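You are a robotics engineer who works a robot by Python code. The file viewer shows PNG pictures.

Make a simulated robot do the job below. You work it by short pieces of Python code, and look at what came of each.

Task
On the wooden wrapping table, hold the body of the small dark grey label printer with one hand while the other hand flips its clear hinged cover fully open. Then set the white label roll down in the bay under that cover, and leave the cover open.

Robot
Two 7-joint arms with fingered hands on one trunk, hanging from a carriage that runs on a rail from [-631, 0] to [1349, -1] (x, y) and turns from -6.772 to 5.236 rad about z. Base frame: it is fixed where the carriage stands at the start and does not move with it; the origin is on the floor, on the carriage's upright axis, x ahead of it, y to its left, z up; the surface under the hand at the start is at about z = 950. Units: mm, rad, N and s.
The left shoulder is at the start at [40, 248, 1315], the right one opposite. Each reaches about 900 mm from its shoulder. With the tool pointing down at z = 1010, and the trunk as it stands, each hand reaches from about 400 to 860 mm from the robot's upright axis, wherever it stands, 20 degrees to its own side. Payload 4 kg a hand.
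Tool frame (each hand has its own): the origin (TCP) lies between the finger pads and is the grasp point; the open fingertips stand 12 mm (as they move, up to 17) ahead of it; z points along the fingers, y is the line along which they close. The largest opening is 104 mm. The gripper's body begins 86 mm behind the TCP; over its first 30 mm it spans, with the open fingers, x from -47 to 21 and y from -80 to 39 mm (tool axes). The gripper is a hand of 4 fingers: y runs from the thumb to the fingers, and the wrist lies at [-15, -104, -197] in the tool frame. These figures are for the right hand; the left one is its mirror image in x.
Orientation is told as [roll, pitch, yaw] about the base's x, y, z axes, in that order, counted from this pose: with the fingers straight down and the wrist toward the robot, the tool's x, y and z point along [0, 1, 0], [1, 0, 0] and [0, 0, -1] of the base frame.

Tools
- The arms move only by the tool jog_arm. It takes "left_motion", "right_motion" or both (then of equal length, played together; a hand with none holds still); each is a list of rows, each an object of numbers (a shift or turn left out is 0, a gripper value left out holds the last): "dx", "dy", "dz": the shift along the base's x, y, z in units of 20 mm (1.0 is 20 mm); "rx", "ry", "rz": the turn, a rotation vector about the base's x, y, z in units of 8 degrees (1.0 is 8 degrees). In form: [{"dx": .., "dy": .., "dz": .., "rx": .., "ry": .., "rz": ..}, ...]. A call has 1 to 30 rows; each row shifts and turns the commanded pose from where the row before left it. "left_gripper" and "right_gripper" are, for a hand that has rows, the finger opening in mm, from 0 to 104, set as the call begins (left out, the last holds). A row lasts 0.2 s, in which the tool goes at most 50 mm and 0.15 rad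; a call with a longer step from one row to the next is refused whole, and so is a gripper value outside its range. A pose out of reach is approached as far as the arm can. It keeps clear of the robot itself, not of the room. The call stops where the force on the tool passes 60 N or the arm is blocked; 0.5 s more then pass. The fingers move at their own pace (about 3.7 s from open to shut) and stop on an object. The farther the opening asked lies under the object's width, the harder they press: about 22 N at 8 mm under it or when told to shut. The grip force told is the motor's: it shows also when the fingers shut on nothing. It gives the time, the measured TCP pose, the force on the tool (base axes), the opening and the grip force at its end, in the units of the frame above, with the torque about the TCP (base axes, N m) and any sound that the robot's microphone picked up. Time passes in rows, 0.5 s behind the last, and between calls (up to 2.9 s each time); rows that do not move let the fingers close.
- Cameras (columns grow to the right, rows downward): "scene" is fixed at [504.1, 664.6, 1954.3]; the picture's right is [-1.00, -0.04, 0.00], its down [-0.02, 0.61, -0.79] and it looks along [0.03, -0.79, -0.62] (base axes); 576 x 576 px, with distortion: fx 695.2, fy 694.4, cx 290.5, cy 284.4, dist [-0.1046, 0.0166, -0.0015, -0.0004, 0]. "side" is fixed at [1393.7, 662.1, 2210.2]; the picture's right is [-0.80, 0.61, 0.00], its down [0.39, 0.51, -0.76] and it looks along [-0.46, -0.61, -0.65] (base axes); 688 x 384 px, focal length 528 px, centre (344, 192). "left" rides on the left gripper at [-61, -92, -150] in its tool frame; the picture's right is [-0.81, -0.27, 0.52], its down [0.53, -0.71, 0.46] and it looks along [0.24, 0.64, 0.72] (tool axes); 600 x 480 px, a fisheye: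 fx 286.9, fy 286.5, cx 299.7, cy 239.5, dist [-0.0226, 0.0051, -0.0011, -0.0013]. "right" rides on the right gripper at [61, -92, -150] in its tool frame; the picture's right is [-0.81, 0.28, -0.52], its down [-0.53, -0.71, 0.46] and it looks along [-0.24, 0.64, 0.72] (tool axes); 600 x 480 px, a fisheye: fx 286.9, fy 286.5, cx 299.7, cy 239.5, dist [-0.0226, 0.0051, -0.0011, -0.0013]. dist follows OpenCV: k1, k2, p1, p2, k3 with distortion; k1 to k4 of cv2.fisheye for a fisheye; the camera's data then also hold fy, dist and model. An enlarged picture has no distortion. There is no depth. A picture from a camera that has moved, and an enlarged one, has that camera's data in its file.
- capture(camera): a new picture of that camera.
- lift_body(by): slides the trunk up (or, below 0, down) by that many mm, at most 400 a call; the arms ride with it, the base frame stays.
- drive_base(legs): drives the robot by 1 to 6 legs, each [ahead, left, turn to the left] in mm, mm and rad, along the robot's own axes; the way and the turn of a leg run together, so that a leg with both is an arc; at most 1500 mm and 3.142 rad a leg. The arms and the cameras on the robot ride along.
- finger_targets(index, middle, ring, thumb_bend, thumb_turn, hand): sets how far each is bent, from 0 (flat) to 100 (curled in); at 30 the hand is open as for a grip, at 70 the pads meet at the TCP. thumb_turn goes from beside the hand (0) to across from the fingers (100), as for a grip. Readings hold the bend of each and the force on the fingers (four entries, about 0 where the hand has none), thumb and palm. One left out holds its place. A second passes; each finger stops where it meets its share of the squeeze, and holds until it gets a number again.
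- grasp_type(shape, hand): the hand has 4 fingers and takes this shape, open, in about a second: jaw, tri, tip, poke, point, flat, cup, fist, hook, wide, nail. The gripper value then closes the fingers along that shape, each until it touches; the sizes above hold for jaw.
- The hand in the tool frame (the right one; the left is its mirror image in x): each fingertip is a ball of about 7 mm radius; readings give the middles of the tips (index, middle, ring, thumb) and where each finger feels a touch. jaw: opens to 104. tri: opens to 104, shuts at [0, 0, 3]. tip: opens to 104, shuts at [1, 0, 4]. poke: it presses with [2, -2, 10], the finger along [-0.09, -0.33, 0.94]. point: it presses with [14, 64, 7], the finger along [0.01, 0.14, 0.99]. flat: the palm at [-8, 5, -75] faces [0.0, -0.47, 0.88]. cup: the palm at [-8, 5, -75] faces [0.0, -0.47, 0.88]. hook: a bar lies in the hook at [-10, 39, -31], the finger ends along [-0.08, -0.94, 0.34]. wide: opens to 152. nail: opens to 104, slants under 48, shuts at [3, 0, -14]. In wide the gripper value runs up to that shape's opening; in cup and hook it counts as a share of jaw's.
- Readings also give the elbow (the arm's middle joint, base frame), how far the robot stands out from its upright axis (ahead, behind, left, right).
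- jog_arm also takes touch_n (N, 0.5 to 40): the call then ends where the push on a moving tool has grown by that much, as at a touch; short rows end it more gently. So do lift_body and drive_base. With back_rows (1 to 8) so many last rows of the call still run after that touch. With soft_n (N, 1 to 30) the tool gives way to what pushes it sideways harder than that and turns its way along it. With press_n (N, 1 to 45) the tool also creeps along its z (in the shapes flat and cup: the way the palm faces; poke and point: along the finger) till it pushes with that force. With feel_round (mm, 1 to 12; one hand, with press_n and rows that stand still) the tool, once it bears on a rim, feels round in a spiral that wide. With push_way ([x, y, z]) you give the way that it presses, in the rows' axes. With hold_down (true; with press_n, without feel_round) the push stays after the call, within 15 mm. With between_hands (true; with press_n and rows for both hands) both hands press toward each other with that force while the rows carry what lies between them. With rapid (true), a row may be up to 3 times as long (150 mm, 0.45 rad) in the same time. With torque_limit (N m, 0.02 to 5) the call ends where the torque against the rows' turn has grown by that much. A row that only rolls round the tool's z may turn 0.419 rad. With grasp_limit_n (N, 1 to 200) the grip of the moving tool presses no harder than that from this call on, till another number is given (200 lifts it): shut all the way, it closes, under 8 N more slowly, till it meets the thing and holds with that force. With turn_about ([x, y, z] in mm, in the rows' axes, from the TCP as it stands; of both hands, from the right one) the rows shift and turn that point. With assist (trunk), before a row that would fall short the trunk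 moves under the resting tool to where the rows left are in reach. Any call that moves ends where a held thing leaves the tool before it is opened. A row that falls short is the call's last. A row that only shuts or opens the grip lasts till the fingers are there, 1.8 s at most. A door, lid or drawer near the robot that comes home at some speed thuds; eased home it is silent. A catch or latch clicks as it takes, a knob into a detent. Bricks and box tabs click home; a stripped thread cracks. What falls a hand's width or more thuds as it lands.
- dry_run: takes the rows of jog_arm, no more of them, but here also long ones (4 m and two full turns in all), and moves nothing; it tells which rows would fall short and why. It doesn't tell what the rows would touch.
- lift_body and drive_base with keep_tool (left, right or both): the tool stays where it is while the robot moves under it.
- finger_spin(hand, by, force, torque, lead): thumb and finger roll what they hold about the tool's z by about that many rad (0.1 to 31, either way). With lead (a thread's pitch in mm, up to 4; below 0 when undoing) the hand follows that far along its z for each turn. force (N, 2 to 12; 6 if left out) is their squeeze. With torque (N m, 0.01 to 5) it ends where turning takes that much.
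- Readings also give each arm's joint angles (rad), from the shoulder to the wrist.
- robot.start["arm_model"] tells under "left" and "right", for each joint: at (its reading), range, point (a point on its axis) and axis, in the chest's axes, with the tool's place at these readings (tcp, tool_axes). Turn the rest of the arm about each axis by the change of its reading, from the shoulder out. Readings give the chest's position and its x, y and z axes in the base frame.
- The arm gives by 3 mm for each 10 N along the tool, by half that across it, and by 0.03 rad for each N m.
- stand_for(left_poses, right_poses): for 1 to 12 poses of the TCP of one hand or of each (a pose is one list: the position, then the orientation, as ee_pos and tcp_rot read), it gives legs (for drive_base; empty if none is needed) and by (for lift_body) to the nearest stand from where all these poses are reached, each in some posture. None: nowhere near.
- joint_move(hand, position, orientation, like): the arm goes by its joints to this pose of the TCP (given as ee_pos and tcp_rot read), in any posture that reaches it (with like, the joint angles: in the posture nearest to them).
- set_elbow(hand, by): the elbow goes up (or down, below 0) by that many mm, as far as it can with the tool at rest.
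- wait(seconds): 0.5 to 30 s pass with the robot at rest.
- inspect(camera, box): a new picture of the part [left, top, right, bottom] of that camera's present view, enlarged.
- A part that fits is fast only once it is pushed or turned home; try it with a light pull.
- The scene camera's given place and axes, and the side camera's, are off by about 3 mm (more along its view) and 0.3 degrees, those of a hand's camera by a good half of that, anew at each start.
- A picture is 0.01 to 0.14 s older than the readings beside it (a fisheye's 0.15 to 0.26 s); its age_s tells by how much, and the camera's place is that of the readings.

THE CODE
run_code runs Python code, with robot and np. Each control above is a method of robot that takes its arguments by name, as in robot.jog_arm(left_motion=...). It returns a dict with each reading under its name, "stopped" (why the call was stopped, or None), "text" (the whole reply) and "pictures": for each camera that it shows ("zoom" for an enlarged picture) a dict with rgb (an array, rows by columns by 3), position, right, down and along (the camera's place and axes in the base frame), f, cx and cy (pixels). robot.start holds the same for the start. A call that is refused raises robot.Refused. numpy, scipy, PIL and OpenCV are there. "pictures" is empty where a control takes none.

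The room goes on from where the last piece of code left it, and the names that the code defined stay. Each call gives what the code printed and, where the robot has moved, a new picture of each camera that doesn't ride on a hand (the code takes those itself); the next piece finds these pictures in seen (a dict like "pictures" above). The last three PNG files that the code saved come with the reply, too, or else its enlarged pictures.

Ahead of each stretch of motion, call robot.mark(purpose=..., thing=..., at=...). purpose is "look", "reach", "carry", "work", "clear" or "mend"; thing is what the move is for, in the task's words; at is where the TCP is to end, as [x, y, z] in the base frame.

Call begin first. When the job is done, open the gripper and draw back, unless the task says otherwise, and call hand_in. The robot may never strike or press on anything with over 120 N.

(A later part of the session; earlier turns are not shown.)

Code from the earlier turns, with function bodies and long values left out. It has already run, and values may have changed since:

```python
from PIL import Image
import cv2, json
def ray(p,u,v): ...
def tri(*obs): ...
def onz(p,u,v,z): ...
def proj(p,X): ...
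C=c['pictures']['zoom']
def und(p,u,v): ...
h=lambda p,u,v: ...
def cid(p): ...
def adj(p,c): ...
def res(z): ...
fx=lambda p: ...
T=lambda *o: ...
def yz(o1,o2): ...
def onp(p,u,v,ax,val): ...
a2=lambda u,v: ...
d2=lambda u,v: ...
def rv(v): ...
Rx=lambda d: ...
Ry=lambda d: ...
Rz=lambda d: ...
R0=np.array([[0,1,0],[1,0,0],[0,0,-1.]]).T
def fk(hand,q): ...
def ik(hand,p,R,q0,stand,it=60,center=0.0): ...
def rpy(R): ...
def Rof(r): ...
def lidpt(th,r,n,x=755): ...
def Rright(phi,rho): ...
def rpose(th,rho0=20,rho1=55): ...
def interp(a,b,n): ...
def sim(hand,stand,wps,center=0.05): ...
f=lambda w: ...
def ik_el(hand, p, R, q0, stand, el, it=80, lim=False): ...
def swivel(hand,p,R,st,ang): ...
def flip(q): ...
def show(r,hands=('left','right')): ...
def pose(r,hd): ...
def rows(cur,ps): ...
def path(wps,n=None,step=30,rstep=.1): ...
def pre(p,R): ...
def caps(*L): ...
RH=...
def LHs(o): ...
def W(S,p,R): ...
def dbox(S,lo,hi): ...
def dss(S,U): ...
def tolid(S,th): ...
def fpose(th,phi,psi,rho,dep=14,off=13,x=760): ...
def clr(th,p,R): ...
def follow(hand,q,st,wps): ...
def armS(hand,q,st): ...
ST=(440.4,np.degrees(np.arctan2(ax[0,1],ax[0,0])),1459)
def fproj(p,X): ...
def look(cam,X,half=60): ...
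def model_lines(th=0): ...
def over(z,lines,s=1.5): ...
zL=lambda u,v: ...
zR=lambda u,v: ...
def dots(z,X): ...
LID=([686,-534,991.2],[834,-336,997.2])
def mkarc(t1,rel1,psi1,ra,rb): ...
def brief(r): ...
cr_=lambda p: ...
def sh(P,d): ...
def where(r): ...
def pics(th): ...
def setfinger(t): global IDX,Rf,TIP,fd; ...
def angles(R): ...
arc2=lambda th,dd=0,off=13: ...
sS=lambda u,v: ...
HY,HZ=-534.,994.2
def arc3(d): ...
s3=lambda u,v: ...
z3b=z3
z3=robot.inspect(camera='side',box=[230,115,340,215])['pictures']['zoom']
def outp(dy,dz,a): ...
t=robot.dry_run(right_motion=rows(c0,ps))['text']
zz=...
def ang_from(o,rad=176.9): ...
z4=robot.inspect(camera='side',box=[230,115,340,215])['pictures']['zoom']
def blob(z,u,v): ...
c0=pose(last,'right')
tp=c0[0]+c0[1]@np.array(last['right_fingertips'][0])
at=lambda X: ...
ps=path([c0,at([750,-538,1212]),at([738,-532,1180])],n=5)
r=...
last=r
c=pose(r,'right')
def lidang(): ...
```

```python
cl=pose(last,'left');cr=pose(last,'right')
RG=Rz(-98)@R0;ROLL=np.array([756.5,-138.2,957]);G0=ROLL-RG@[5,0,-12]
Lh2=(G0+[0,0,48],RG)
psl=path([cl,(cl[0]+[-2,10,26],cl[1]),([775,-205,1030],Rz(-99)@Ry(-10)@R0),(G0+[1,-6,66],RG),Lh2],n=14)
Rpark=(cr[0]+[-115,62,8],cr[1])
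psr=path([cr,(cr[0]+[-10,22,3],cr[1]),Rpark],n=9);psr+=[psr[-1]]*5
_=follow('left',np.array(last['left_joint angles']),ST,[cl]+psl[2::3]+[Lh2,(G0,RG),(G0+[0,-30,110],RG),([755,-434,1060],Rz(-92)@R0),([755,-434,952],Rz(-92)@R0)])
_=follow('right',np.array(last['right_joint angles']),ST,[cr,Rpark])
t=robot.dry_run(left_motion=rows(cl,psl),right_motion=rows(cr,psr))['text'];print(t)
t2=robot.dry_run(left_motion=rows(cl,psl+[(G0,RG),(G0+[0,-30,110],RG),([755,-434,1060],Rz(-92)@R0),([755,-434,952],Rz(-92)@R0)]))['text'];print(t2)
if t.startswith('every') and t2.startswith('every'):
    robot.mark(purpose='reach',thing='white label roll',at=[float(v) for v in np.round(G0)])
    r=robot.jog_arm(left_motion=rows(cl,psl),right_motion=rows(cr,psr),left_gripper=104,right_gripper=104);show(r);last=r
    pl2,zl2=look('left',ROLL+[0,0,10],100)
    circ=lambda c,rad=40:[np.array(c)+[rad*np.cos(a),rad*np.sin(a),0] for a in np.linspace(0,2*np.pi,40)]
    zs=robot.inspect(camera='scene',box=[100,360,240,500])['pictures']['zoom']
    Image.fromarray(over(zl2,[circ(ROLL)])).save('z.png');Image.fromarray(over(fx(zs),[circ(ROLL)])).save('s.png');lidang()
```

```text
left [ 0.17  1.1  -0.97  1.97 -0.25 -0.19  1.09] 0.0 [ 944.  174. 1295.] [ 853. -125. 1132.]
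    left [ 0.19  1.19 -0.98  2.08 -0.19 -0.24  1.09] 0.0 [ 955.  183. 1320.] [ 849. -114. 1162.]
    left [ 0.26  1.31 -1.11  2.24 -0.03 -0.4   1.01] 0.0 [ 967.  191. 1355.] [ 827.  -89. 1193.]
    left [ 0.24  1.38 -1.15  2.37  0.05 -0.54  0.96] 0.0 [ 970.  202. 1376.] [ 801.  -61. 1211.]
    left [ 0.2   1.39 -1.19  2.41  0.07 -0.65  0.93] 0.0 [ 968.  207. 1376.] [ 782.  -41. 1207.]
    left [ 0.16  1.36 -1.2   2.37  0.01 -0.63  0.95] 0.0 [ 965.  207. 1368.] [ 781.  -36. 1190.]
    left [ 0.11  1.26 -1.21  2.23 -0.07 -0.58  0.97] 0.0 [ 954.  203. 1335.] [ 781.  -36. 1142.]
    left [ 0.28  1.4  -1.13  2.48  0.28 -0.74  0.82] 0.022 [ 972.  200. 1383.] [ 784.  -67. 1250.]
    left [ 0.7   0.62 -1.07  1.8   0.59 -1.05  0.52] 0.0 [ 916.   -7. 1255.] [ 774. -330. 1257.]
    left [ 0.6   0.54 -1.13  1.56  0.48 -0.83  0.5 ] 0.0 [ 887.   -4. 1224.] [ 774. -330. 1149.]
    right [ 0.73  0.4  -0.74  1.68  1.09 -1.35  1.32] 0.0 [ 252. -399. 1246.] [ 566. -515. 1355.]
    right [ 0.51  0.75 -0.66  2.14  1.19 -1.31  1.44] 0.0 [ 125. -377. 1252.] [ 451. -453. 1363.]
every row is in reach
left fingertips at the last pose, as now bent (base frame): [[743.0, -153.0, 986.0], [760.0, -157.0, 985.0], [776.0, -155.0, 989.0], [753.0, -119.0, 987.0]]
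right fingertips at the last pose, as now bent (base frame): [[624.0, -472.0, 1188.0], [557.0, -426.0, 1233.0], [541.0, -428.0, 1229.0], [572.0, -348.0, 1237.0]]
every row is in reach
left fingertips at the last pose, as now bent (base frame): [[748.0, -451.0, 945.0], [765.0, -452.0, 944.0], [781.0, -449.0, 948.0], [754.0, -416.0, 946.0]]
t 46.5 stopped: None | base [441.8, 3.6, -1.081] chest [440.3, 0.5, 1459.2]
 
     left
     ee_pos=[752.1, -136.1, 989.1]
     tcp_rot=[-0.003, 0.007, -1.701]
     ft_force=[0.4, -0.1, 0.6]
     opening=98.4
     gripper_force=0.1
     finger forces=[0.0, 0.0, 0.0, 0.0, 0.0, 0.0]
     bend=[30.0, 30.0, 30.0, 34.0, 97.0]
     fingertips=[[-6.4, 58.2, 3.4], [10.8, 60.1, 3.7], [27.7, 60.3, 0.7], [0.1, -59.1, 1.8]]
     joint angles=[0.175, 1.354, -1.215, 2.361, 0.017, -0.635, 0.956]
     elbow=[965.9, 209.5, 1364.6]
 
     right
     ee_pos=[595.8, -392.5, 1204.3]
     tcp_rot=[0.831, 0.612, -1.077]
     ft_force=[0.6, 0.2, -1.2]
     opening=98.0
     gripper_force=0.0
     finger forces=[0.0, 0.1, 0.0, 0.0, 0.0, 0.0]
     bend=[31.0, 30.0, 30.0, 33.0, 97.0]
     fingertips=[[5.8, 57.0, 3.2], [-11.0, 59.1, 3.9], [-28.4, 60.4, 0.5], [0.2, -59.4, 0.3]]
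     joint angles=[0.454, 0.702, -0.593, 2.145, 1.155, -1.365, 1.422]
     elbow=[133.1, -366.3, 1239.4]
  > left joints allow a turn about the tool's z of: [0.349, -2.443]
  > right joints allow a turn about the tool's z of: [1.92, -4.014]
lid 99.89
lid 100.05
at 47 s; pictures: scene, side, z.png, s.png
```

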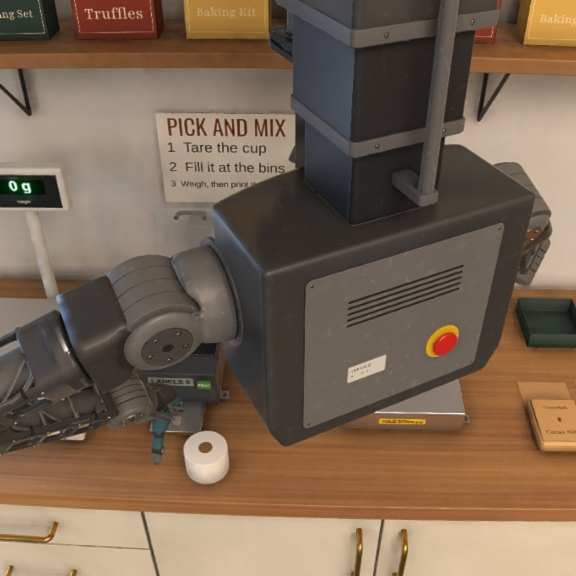

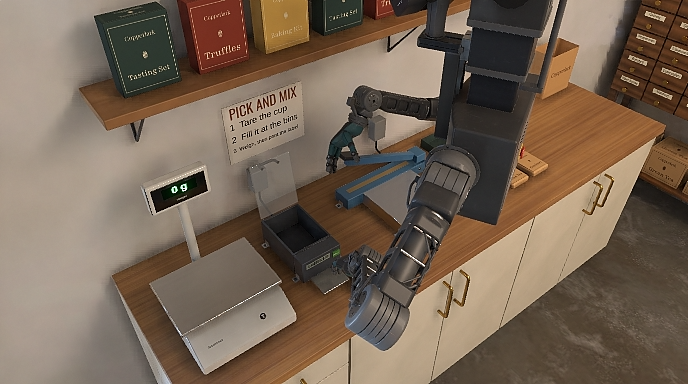

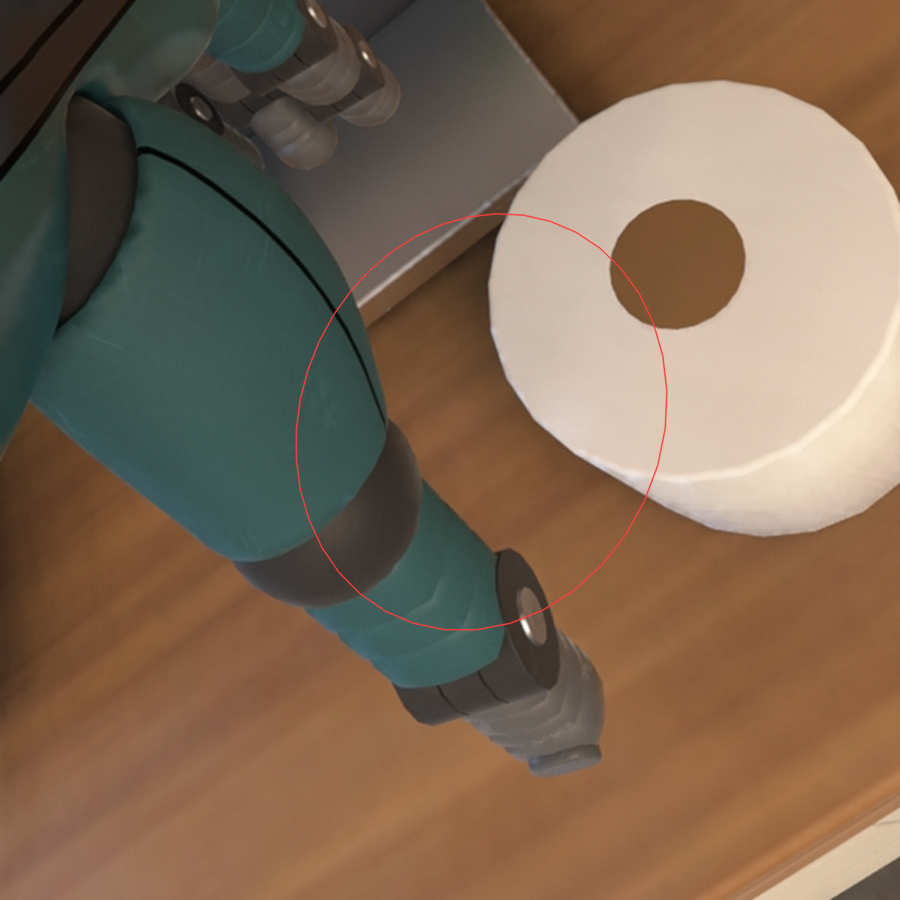

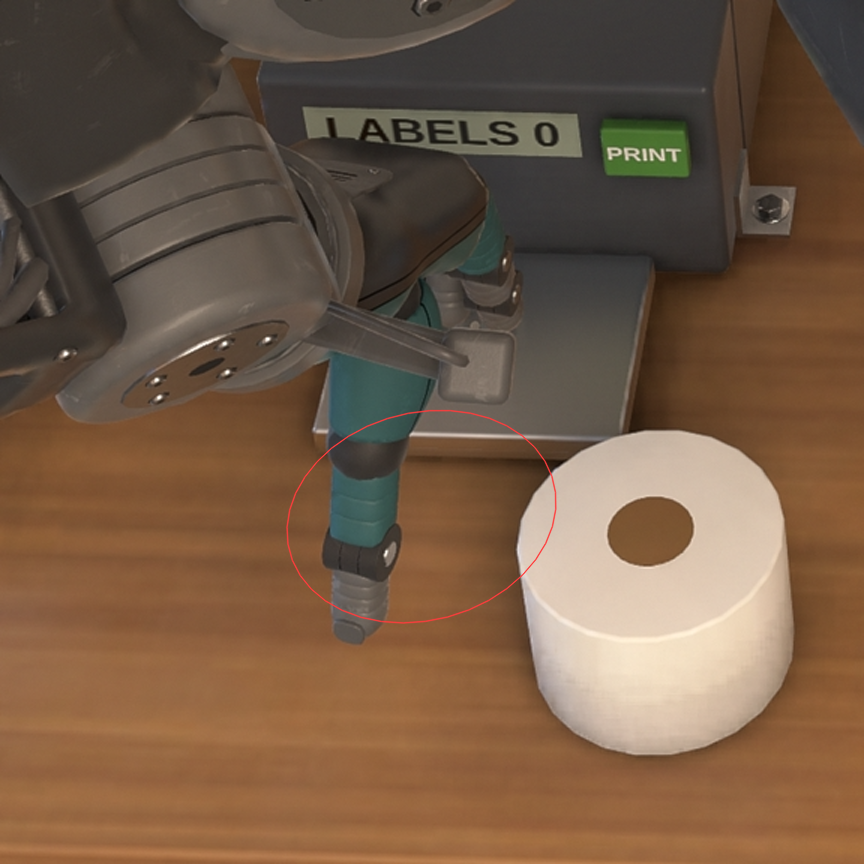

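```python
o1=(zl2,(678-.25)/1.5,(264-.25)/1.5);o2=(fx(zs),(650.5-.25)/1.5,(531-.25)/1.5)
print(onz(*o1,957),onz(*o2,957),tri(o1,o2),'earlier by scene',onz(fx(C),230,305,957))
print(last['text'])
ROLL2=onz(*o2,957)
pl3,zl3=look('left',ROLL2,75)
pr3=robot.capture(camera='right')['pictures']['right']
Image.fromarray(over(zl3,[circ(ROLL2),circ(ROLL2-[0,0,57])])).save('z.png')
Image.fromarray(np.hstack([pl3['rgb'],pr3['rgb']])).save('w.png')
```

```text
[ 707.6 -135.   957. ] [ 686.9 -134.1  957. ] (array([ 701.5, -161.5,  915.6]), [8.6, 8.6]) earlier by scene [ 757.2 -138.1  957. ]
time: 46.5
left_ee_pos: [752.1, -136.1, 989.1]
left_tcp_rot: [-0.003, 0.007, -1.701]
left_ft_force: [0.4, -0.1, 0.6]
left_wrist_torque: [0.03, 0.02, 0.0]
left_opening: 98.4
left_gripper_force: 0.1
left_shape: jaw
left_bend: [30.0, 30.0, 30.0, 34.0, 97.0]
left_finger forces: [0.0, 0.0, 0.0, 0.0, 0.0, 0.0]
left_fingertips: [[-6.4, 58.2, 3.4], [10.8, 60.1, 3.7], [27.7, 60.3, 0.7], [0.1, -59.1, 1.8]]
left_joint angles: [0.175, 1.354, -1.215, 2.361, 0.017, -0.635, 0.956]
left_elbow: [965.9, 209.5, 1364.6]
right_ee_pos: [595.8, -392.5, 1204.3]
right_tcp_rot: [0.831, 0.612, -1.077]
right_ft_force: [0.6, 0.2, -1.2]
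right_wrist_torque: [0.02, 0.02, -0.01]
right_opening: 98.0
right_gripper_force: 0.0
right_shape: jaw
right_bend: [31.0, 30.0, 30.0, 33.0, 97.0]
right_finger forces: [0.0, 0.1, 0.0, 0.0, 0.0, 0.0]
right_fingertips: [[5.8, 57.0, 3.2], [-11.0, 59.1, 3.9], [-28.4, 60.4, 0.5], [0.2, -59.4, 0.3]]
right_joint angles: [0.454, 0.702, -0.593, 2.145, 1.155, -1.365, 1.422]
right_elbow: [133.1, -366.3, 1239.4]
left joints allow a turn about the tool's z of: [0.349, -2.443]
right joints allow a turn about the tool's z of: [1.92, -4.014]
trunk travel left (down, up): [-582.0, 181.0]
robot x, y, heading: [441.8, 3.6, -1.081]
stands out: [495.0, 94.0, 630.0, 524.0]
chest position: [440.3, 0.5, 1459.2]
chest axes: [[0.4744, -0.8803, 0.0], [0.8803, 0.4744, -0.0001], [0.0001, 0.0, 1.0]]
at 47 s; pictures: z.png, w.png
```

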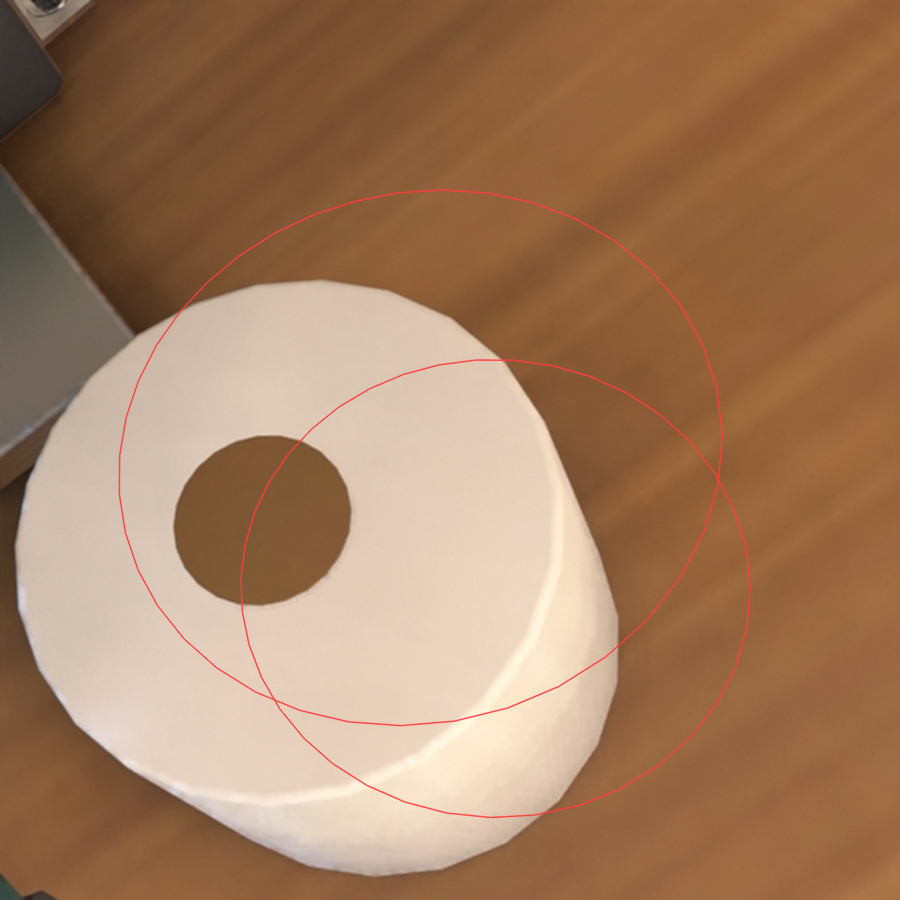

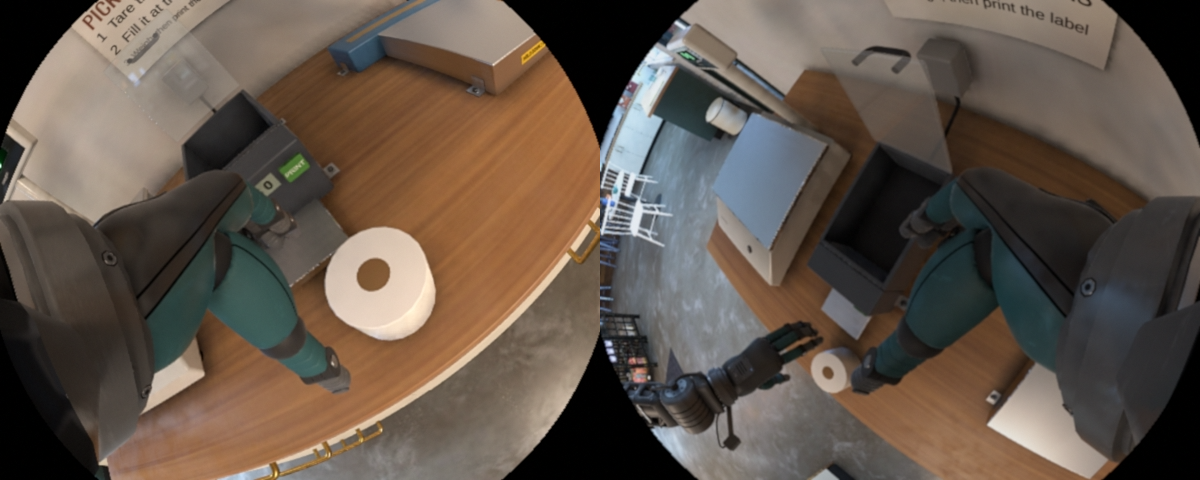

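```python
r=robot.wait(seconds=0.8);last=r;print(r['time'],r['left_opening'],[l for l in r['text'].splitlines() if 'sound' in l])
def core(z,guess):
    im=z['rgb'].astype(float);white=((im.min(2)>150)).astype(np.uint8)
    cs,hi=cv2.findContours(white,cv2.RETR_CCOMP,cv2.CHAIN_APPROX_NONE);best=None
    for c_,h_ in zip(cs,hi[0]):
        if h_[3]>=0 and cv2.contourArea(c_)>150:
            P=np.array([onz(z,u,v,guess[2]) for u,v in c_[::2,0]]);A_=np.c_[2*P[:,:2],np.ones(len(P))];s=np.linalg.lstsq(A_,(P[:,:2]**2).sum(1),rcond=None)[0]
            rad=np.sqrt(s[2]+s[0]**2+s[1]**2)
            if 10<rad<16:best=np.round([s[0],s[1],rad],1)
    return best
zs=fx(robot.inspect(camera='scene',box=[150,380,290,520])['pictures']['zoom']);cs_=core(zs,ROLL2);print('scene',cs_)
g=np.r_[cs_[:2],957]
pl3,zl3=look('left',g,70);print('left',core(zl3,g))
pr3,zr3=look('right',g,40);print('right',core(zr3,g))
Image.fromarray(over(zl3,[circ(g),circ(g-[0,0,57])])).save('z.png');Image.fromarray(zs['rgb']).save('s.png')
```

```text
47.5 98.4 []
scene [ 664.6 -133.1   13.3]
left [ 662.2 -132.8   12.9]
right [ 661.2 -134.4   13.5]
at 47 s; pictures: scene, side, z.png, s.png
```

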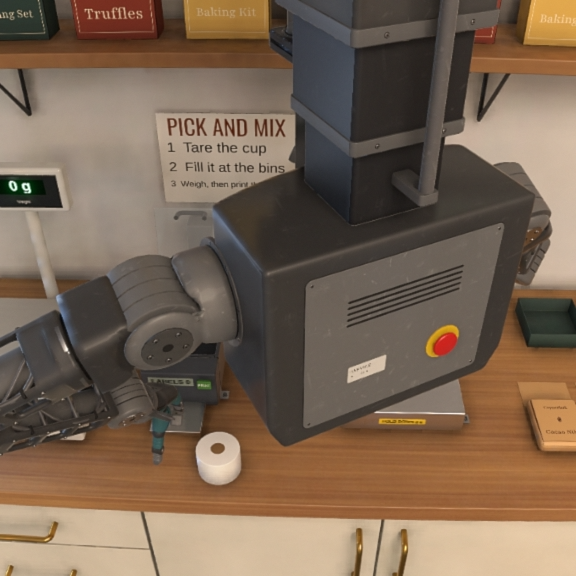

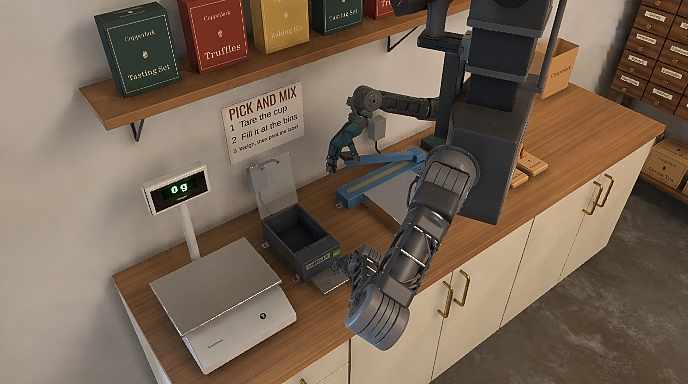

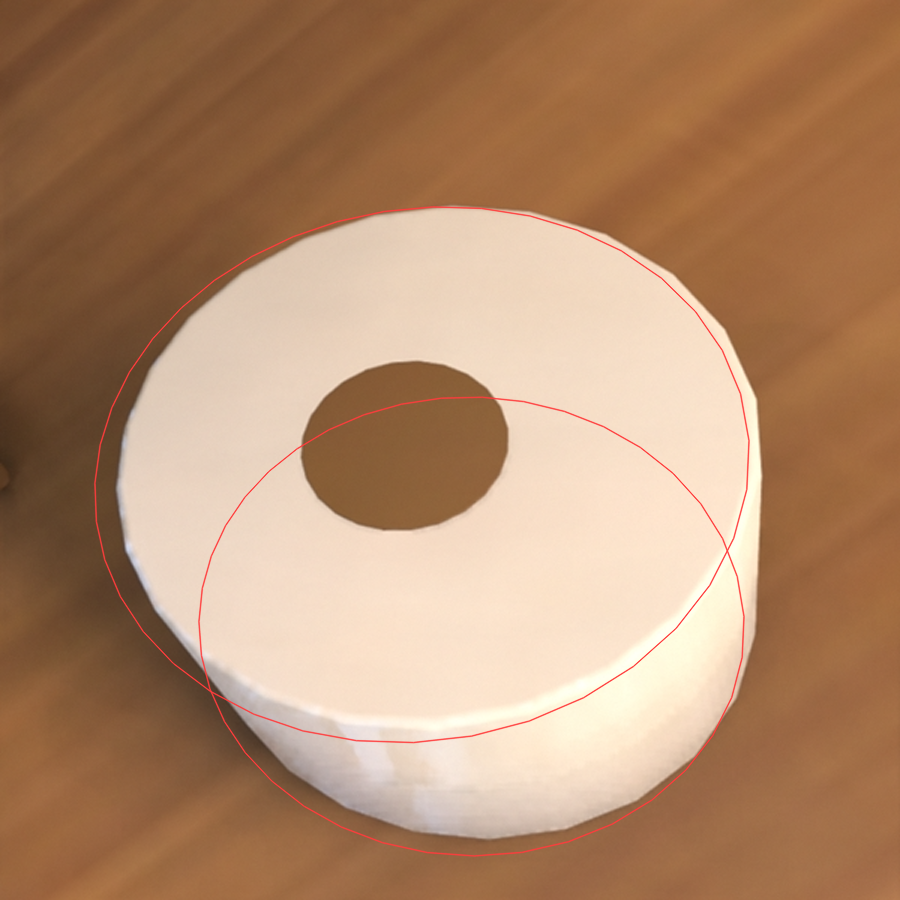

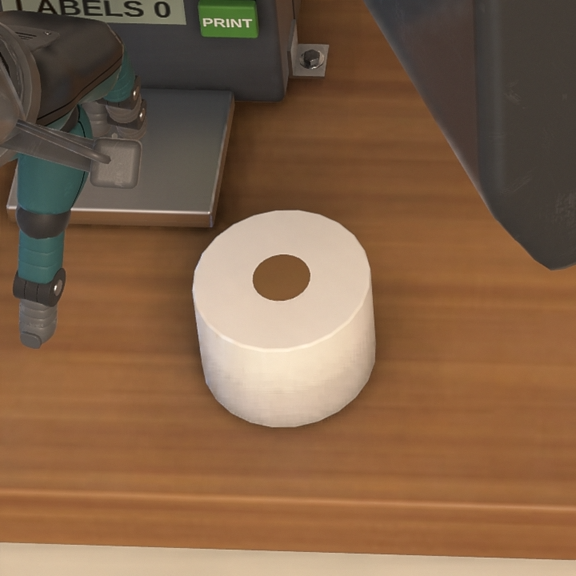

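```python
ROLL=np.array([663,-133.3,957]);RG=Rz(-104)@R0;G0=ROLL-RG@[5,0,-12];cl=pose(last,'left')
RP=Rz(-92)@R0;P0=np.array([759.5,-434,957+7])-RP@[5,0,-12]
H1=(G0+[0,0,34],RG);psl=path([cl,(G0+[25,0,41],RG),H1],n=6)
carry=[(G0,RG),(G0+[2,-4,35],RG),(G0+[22,-50,98],RG),(G0+[50,-130,122],Rz(-99)@R0),(P0+[0,0,113],RP)]
psc=path(carry,n=16)
_=follow('left',np.array(last['left_joint angles']),ST,[cl,H1]+carry+[(P0,RP)])
t=robot.dry_run(left_motion=rows(cl,psl+[(G0,RG)]+psc+[(P0,RP)]))['text'];print(t)
if t.startswith('every'):
    robot.mark(purpose='reach',thing='white label roll',at=[float(v) for v in np.round(G0)])
    r=robot.jog_arm(left_motion=rows(cl,psl));last=r;cl=pose(r,'left')
    pl3,zl3=look('left',ROLL,70);cc=core(zl3,ROLL);print('hover',cl[0]-H1[0],'roll',cc,r['stopped'])
    if cc is not None and np.linalg.norm(cc[:2]-ROLL[:2])<4 and not r['stopped']:
        r=robot.jog_arm(left_motion=rows(cl,path([cl,(G0,RG)],n=6)),touch_n=5);last=r
    show(r,['left'])
    pl3,zl3=look('left',ROLL,100);pr3,zr3=look('right',ROLL,45)
    Image.fromarray(np.hstack([over(zl3,[circ(ROLL)]),over(zr3,[circ(ROLL)])])).save('z.png')
```

```text
left [ 0.17  1.36 -1.21  2.37  0.02 -0.63  0.96] 0.0 [ 965.  206. 1366.] [ 781.  -36. 1188.]
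    left [ 0.09  1.14 -1.28  2.39 -0.11 -0.81  0.85] 0.0 [ 938.  195. 1297.] [ 698.  -34. 1176.]
    left [ 0.06  1.08 -1.28  2.28 -0.16 -0.75  0.86] 0.0 [ 928.  194. 1282.] [ 698.  -34. 1142.]
    left [ 0.09  1.13 -1.25  2.39 -0.09 -0.81  0.83] 0.0 [ 937.  195. 1296.] [ 700.  -38. 1177.]
    left [ 0.26  1.15 -1.17  2.48  0.22 -0.92  0.71] 0.0 [ 953.  171. 1309.] [ 720.  -84. 1240.]
    left [ 0.43  1.   -1.09  2.35  0.44 -1.04  0.65] 0.0 [ 950.  121. 1284.] [ 739. -161. 1264.]
    left [ 0.69  0.62 -1.05  1.81  0.59 -1.07  0.51] 0.0 [ 914.   -7. 1253.] [ 773. -330. 1262.]
    left [ 0.58  0.53 -1.11  1.56  0.47 -0.83  0.48] 0.0 [ 884.   -3. 1221.] [ 773. -330. 1149.]
every row is in reach
left fingertips at the last pose, as now bent (base frame): [[745.0, -492.0, 948.0], [762.0, -494.0, 947.0], [779.0, -496.0, 951.0], [756.0, -376.0, 949.0]]
hover [ 0.15147863 -1.00960948 -1.        ] roll [ 661.  -131.5   12.9] None
t 50.9 stopped: None | base [441.8, 3.6, -1.081] chest [440.3, 0.5, 1459.0]
 
     left
     ee_pos=[656.5, -131.5, 944.0]
     tcp_rot=[0.004, -0.004, -1.815]
     ft_force=[-0.7, 0.5, 0.4]
     opening=98.4
     gripper_force=0.0
     finger forces=[0.0, 0.0, 0.1, 0.0, 0.0, 0.1]
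     bend=[30.0, 30.0, 30.0, 34.0, 97.0]
     fingertips=[[-6.4, 58.2, 3.4], [10.8, 60.1, 3.7], [27.7, 60.3, 0.7], [0.1, -59.1, 1.8]]
     joint angles=[0.106, 1.086, -1.328, 2.283, -0.187, -0.754, 0.897]
     elbow=[933.6, 189.2, 1281.9]
  > left joints allow a turn about the tool's z of: [4.712, -2.443]
at 51 s; pictures: scene, side, z.png
```

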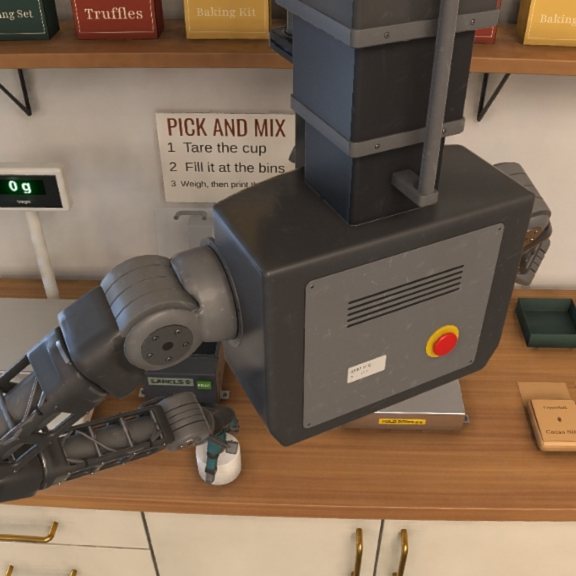

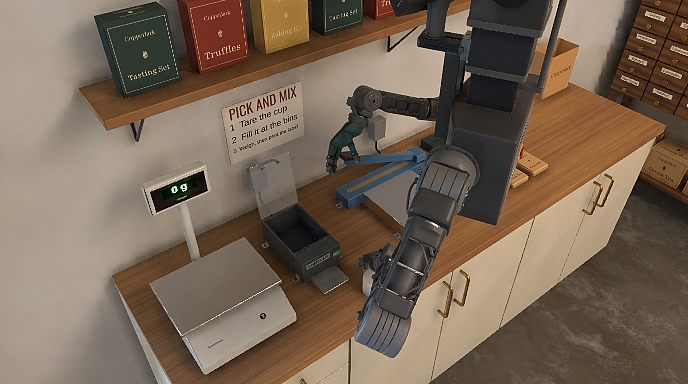

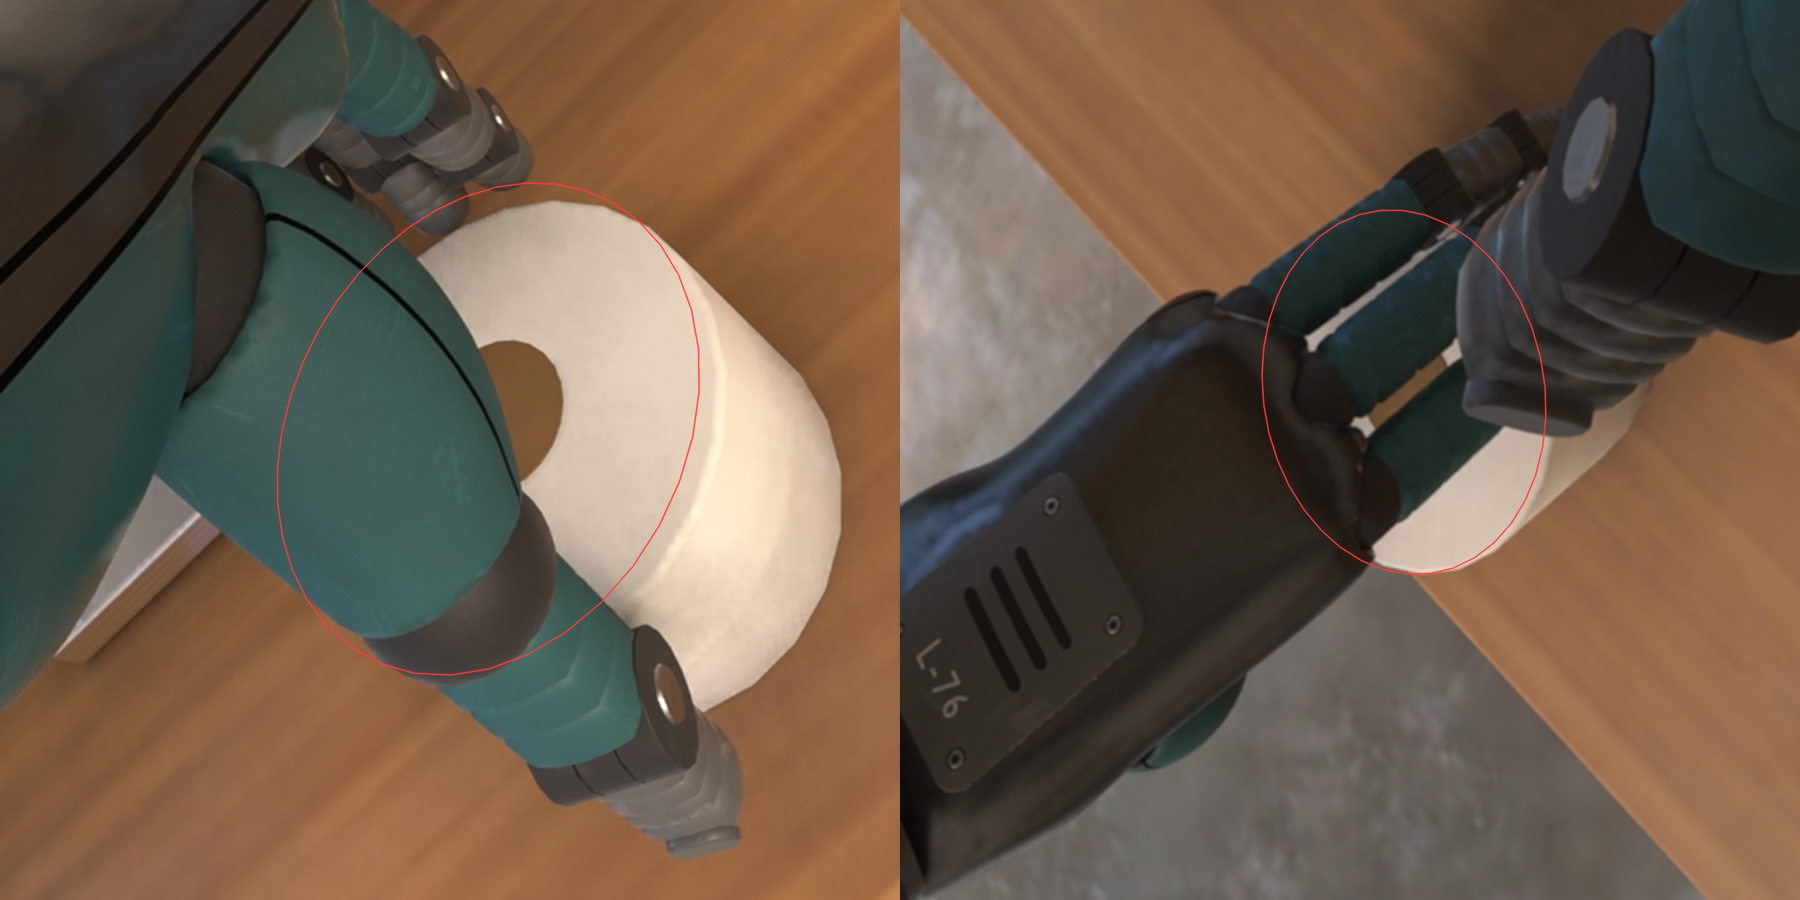

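```python
r=robot.jog_arm(left_motion=[dict()]*6,left_gripper=60,grasp_limit_n=15);last=r;show(r,['left'])
pl3,zl3=look('left',ROLL,100);zs=fx(robot.inspect(camera='scene',box=[160,385,280,505])['pictures']['zoom'])
Image.fromarray(over(zl3,[circ(ROLL)])).save('z.png');Image.fromarray(zs['rgb']).save('s.png')
```

```text
t 52.0 stopped: stopped in row 2 (left hand): the held thing left the tool; the commanded pose is now the measured one | base [441.8, 3.6, -1.081] chest [440.4, 0.5, 1459.0]
 
     left
     ee_pos=[656.6, -131.4, 943.8]
     tcp_rot=[0.004, -0.004, -1.815]
     ft_force=[-0.3, -0.9, 0.3]
     opening=82.6
     gripper_force=9.6
     finger forces=[2.1, 0.8, 0.1, 0.0, 2.8, 0.1]
     bend=[42.0, 40.0, 43.0, 37.0, 99.0]
     fingertips=[[-5.5, 42.9, 4.1], [10.7, 46.2, 4.4], [26.7, 43.5, 0.2], [0.3, -44.5, 3.9]]
     joint angles=[0.106, 1.086, -1.328, 2.281, -0.187, -0.754, 0.897]
     elbow=[933.6, 189.2, 1281.9]
  > left_mean force: [-0.05, -0.24, 0.24]
  > left_touch: [[-3.9, 36.8, 3.9], [11.6, 40.3, 4.2], -, [2.2, -37.6, 1.0]]
  > right_mean force: [0.2, -0.02, 0.05]
  > left joints allow a turn about the tool's z of: [4.712, -2.443]
  > stopped in row 2 (left hand): the held thing left the tool; the commanded pose is now the measured one
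at 52 s; pictures: scene, side, z.png, s.png
```

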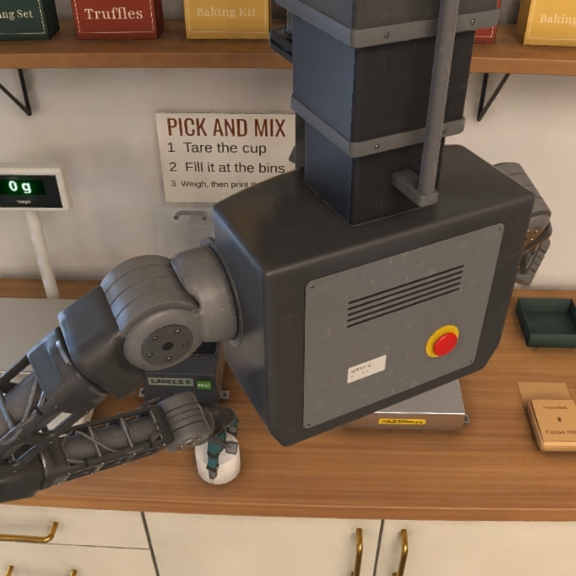

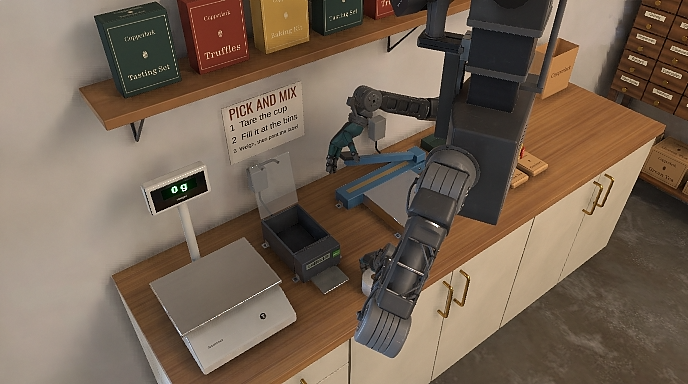

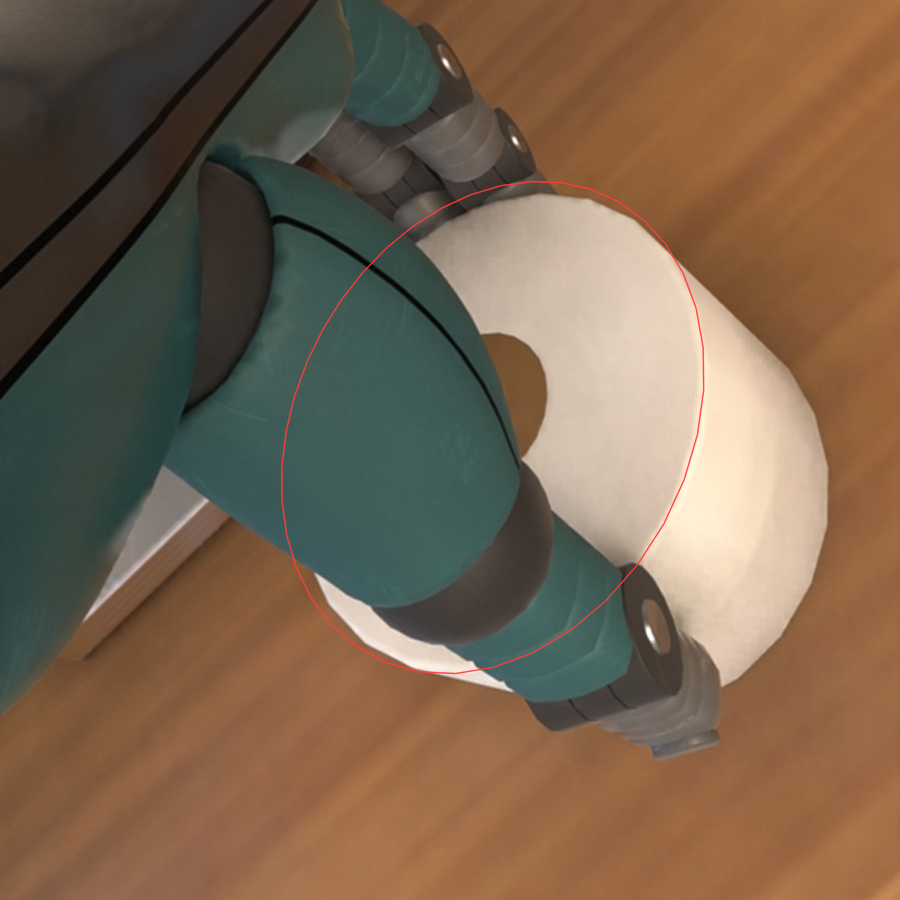

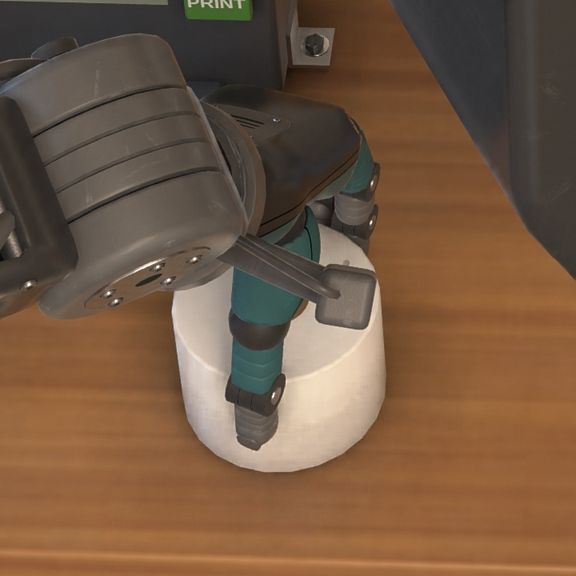

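```python
r=robot.jog_arm(left_motion=[dict()]*3,left_gripper=60,grasp_limit_n=15);last=r;show(r,['left'])
ff=r['left_finger forces']
if not r['stopped'] and ff[4]>7 and 72<r['left_opening']<86:
    cl=pose(r,'left');robot.mark(purpose='carry',thing='white label roll',at=[float(v) for v in np.round(P0)])
    psc=path([cl,(cl[0]+[2,-3,30],cl[1])],n=4)
    r=robot.jog_arm(left_motion=rows(cl,psc));last=r;show(r,['left'])
c=pose(last,'left');g=c[0]+c[1]@[6,0,-13]
pl3,zl3=look('left',g,100);zs=fx(robot.inspect(camera='scene',box=[160,385,280,505])['pictures']['zoom'])
Image.fromarray(over(zl3,[circ(g)])).save('z.png');Image.fromarray(over(zs,[circ(g),circ(g-[0,0,57])],1)).save('s.png')
```

```text
t 52.8 stopped: None | base [441.8, 3.6, -1.081] chest [440.3, 0.5, 1459.0]
 
     left
     ee_pos=[656.5, -131.4, 943.7]
     tcp_rot=[0.004, -0.004, -1.815]
     ft_force=[0.1, -0.1, 0.5]
     opening=77.6
     gripper_force=14.2
     finger forces=[6.4, 3.9, 1.4, 0.0, 11.2, 0.0]
     bend=[44.0, 42.0, 44.0, 39.0, 99.0]
     fingertips=[[-6.1, 41.2, 4.2], [11.6, 44.4, 3.6], [27.9, 40.8, 0.3], [-0.3, -44.0, 4.2]]
     joint angles=[0.106, 1.086, -1.328, 2.281, -0.187, -0.752, 0.897]
     elbow=[933.6, 189.2, 1281.9]
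  > left_mean force: [-0.24, -0.18, 0.17]
  > left_touch: [[-4.3, 35.5, 4.7], [12.2, 39.2, 3.6], [24.7, 36.2, 0.2], [0.2, -39.3, 4.0]]
  > right_mean force: [-0.04, -0.18, 0.08]
  > left joints allow a turn about the tool's z of: [4.712, -2.443]
t 53.9 stopped: None | base [441.8, 3.6, -1.081] chest [440.4, 0.5, 1459.0]
 
     left
     ee_pos=[658.4, -135.5, 974.8]
     tcp_rot=[0.004, -0.004, -1.815]
     ft_force=[0.2, 0.3, -2.1]
     opening=77.7
     gripper_force=15.0
     finger forces=[6.5, 3.9, 1.4, 0.0, 11.7, 0.0]
     bend=[44.0, 42.0, 45.0, 37.0, 99.0]
     fingertips=[[-6.0, 40.3, 4.6], [11.6, 44.4, 3.6], [27.9, 39.9, 0.3], [-0.3, -44.0, 4.2]]
     joint angles=[0.131, 1.127, -1.314, 2.372, -0.126, -0.805, 0.869]
     elbow=[938.4, 189.9, 1295.5]
  > left_touch: [[-3.9, 35.3, 4.4], [11.5, 39.1, 4.5], [25.6, 35.2, 0.4], [1.3, -40.2, 3.6]]
  > left joints allow a turn about the tool's z of: [4.712, -2.443]
at 54 s; pictures: scene, side, z.png, s.png
```

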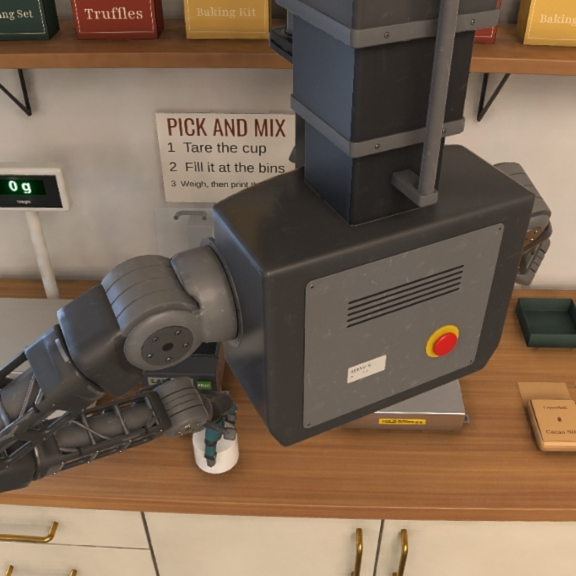

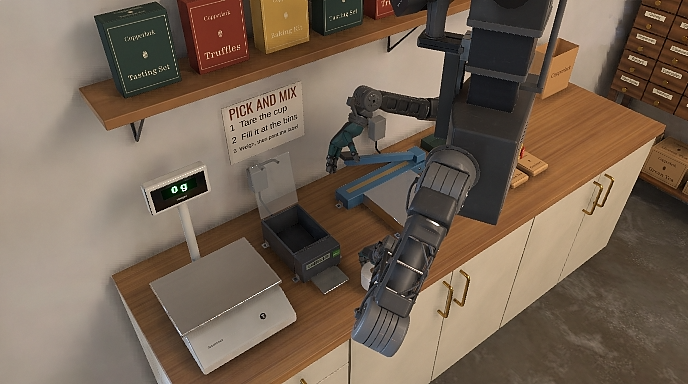

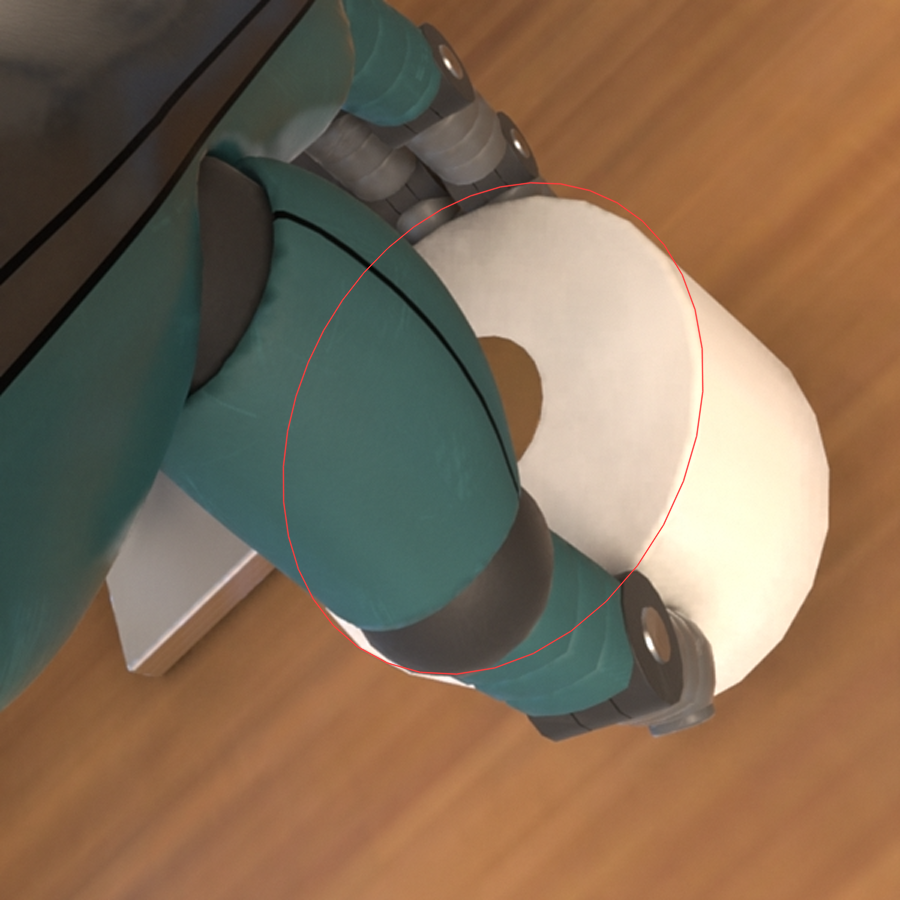

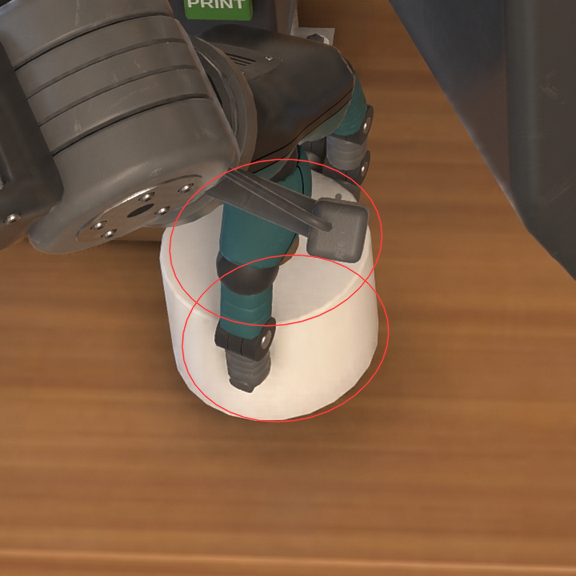

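```python
cl=pose(last,'left');RP=Rz(-93)@R0;P0=np.array([759.5,-434,951])-RP@[8,0,0]
W_=[cl,([668,-156,1025],cl[1]),([692,-222,1062],Rz(-101)@R0),([738,-375,1066],Rz(-95)@R0),(P0+[-1,6,106],RP),(P0+[0,0,90],RP)]
psc=path(W_,n=16)
for p,R in psc:
    g=p+R@[8,0,44];S=np.c_[np.array(circ(g)),np.zeros(40)];print(np.round(p),round(dbox(S,[685,-344,900],[834,-278,990])),end='; ')
t=robot.dry_run(left_motion=rows(cl,psc+[(P0,RP)]))['text'];print(t)
if t.startswith('every'):
    r=robot.jog_arm(left_motion=rows(cl,psc));last=r;show(r,['left'])
    c=pose(last,'left');g=c[0]+c[1]@[8,0,-13];print(g)
    bay=[[(694,-524,990),(825,-524,990),(825,-344,990),(694,-344,990),(694,-524,990)]]
    pl3,zl3=look('left',g-[0,0,50],90);pr3,zr3=look('right',g-[0,0,50],70);zs=fx(robot.inspect(camera='side',box=[235,165,365,285])['pictures']['zoom'])
    Image.fromarray(np.hstack([over(z,bay+[circ(g-[0,0,57])]) for z in(zl3,zr3)])).save('z.png');Image.fromarray(over(zs,bay+[circ(g-[0,0,57])],2)).save('s.png')
```

```text
[ 660. -137.  984.] 100; [ 662. -143. 1002.] 94; [ 667. -155. 1023.] 82; [ 674. -171. 1040.] 65; [ 682. -194. 1054.] 47; [ 691. -219. 1062.] 33; [ 699. -242. 1063.] 29; [ 707. -267. 1064.] 30; [ 714. -292. 1065.] 31; [ 722. -318. 1065.] 31; [ 729. -343. 1066.] 32; [ 736. -369. 1066.] 32; [ 743. -396. 1065.] 33; [ 749. -422. 1060.] 46; [ 751. -431. 1051.] 50; [ 752. -434. 1041.] 51; every row is in reach
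left fingertips at the last pose, as now bent (base frame): [[744.0, -472.0, 947.0], [761.0, -477.0, 947.0], [778.0, -474.0, 951.0], [754.0, -389.0, 947.0]]
t 57.5 stopped: None | base [441.8, 3.6, -1.081] chest [440.0, -0.0, 1457.8]
 
     left
     ee_pos=[751.6, -433.0, 1040.3]
     tcp_rot=[-0.001, -0.002, -1.623]
     ft_force=[-0.1, -0.1, -1.6]
     opening=76.0
     gripper_force=14.9
     finger forces=[6.8, 4.1, 1.9, 0.1, 12.5, 0.0]
     bend=[44.0, 42.0, 45.0, 40.0, 99.0]
     fingertips=[[-6.0, 40.3, 4.6], [11.6, 44.4, 3.6], [27.9, 39.9, 0.3], [1.2, -44.3, 4.9]]
     joint angles=[0.717, 0.63, -1.134, 1.768, 0.59, -0.99, 0.532]
     elbow=[918.4, -9.6, 1256.7]
  > left_touch: [[-4.0, 36.9, 3.7], [12.6, 39.1, 3.8], [26.2, 35.8, 0.1], [1.3, -38.9, 4.0]]
  > left joints allow a turn about the tool's z of: [3.142, -1.745]
[ 759.60343572 -433.39216928 1053.29196752]
at 58 s; pictures: scene, side, z.png, s.png
```

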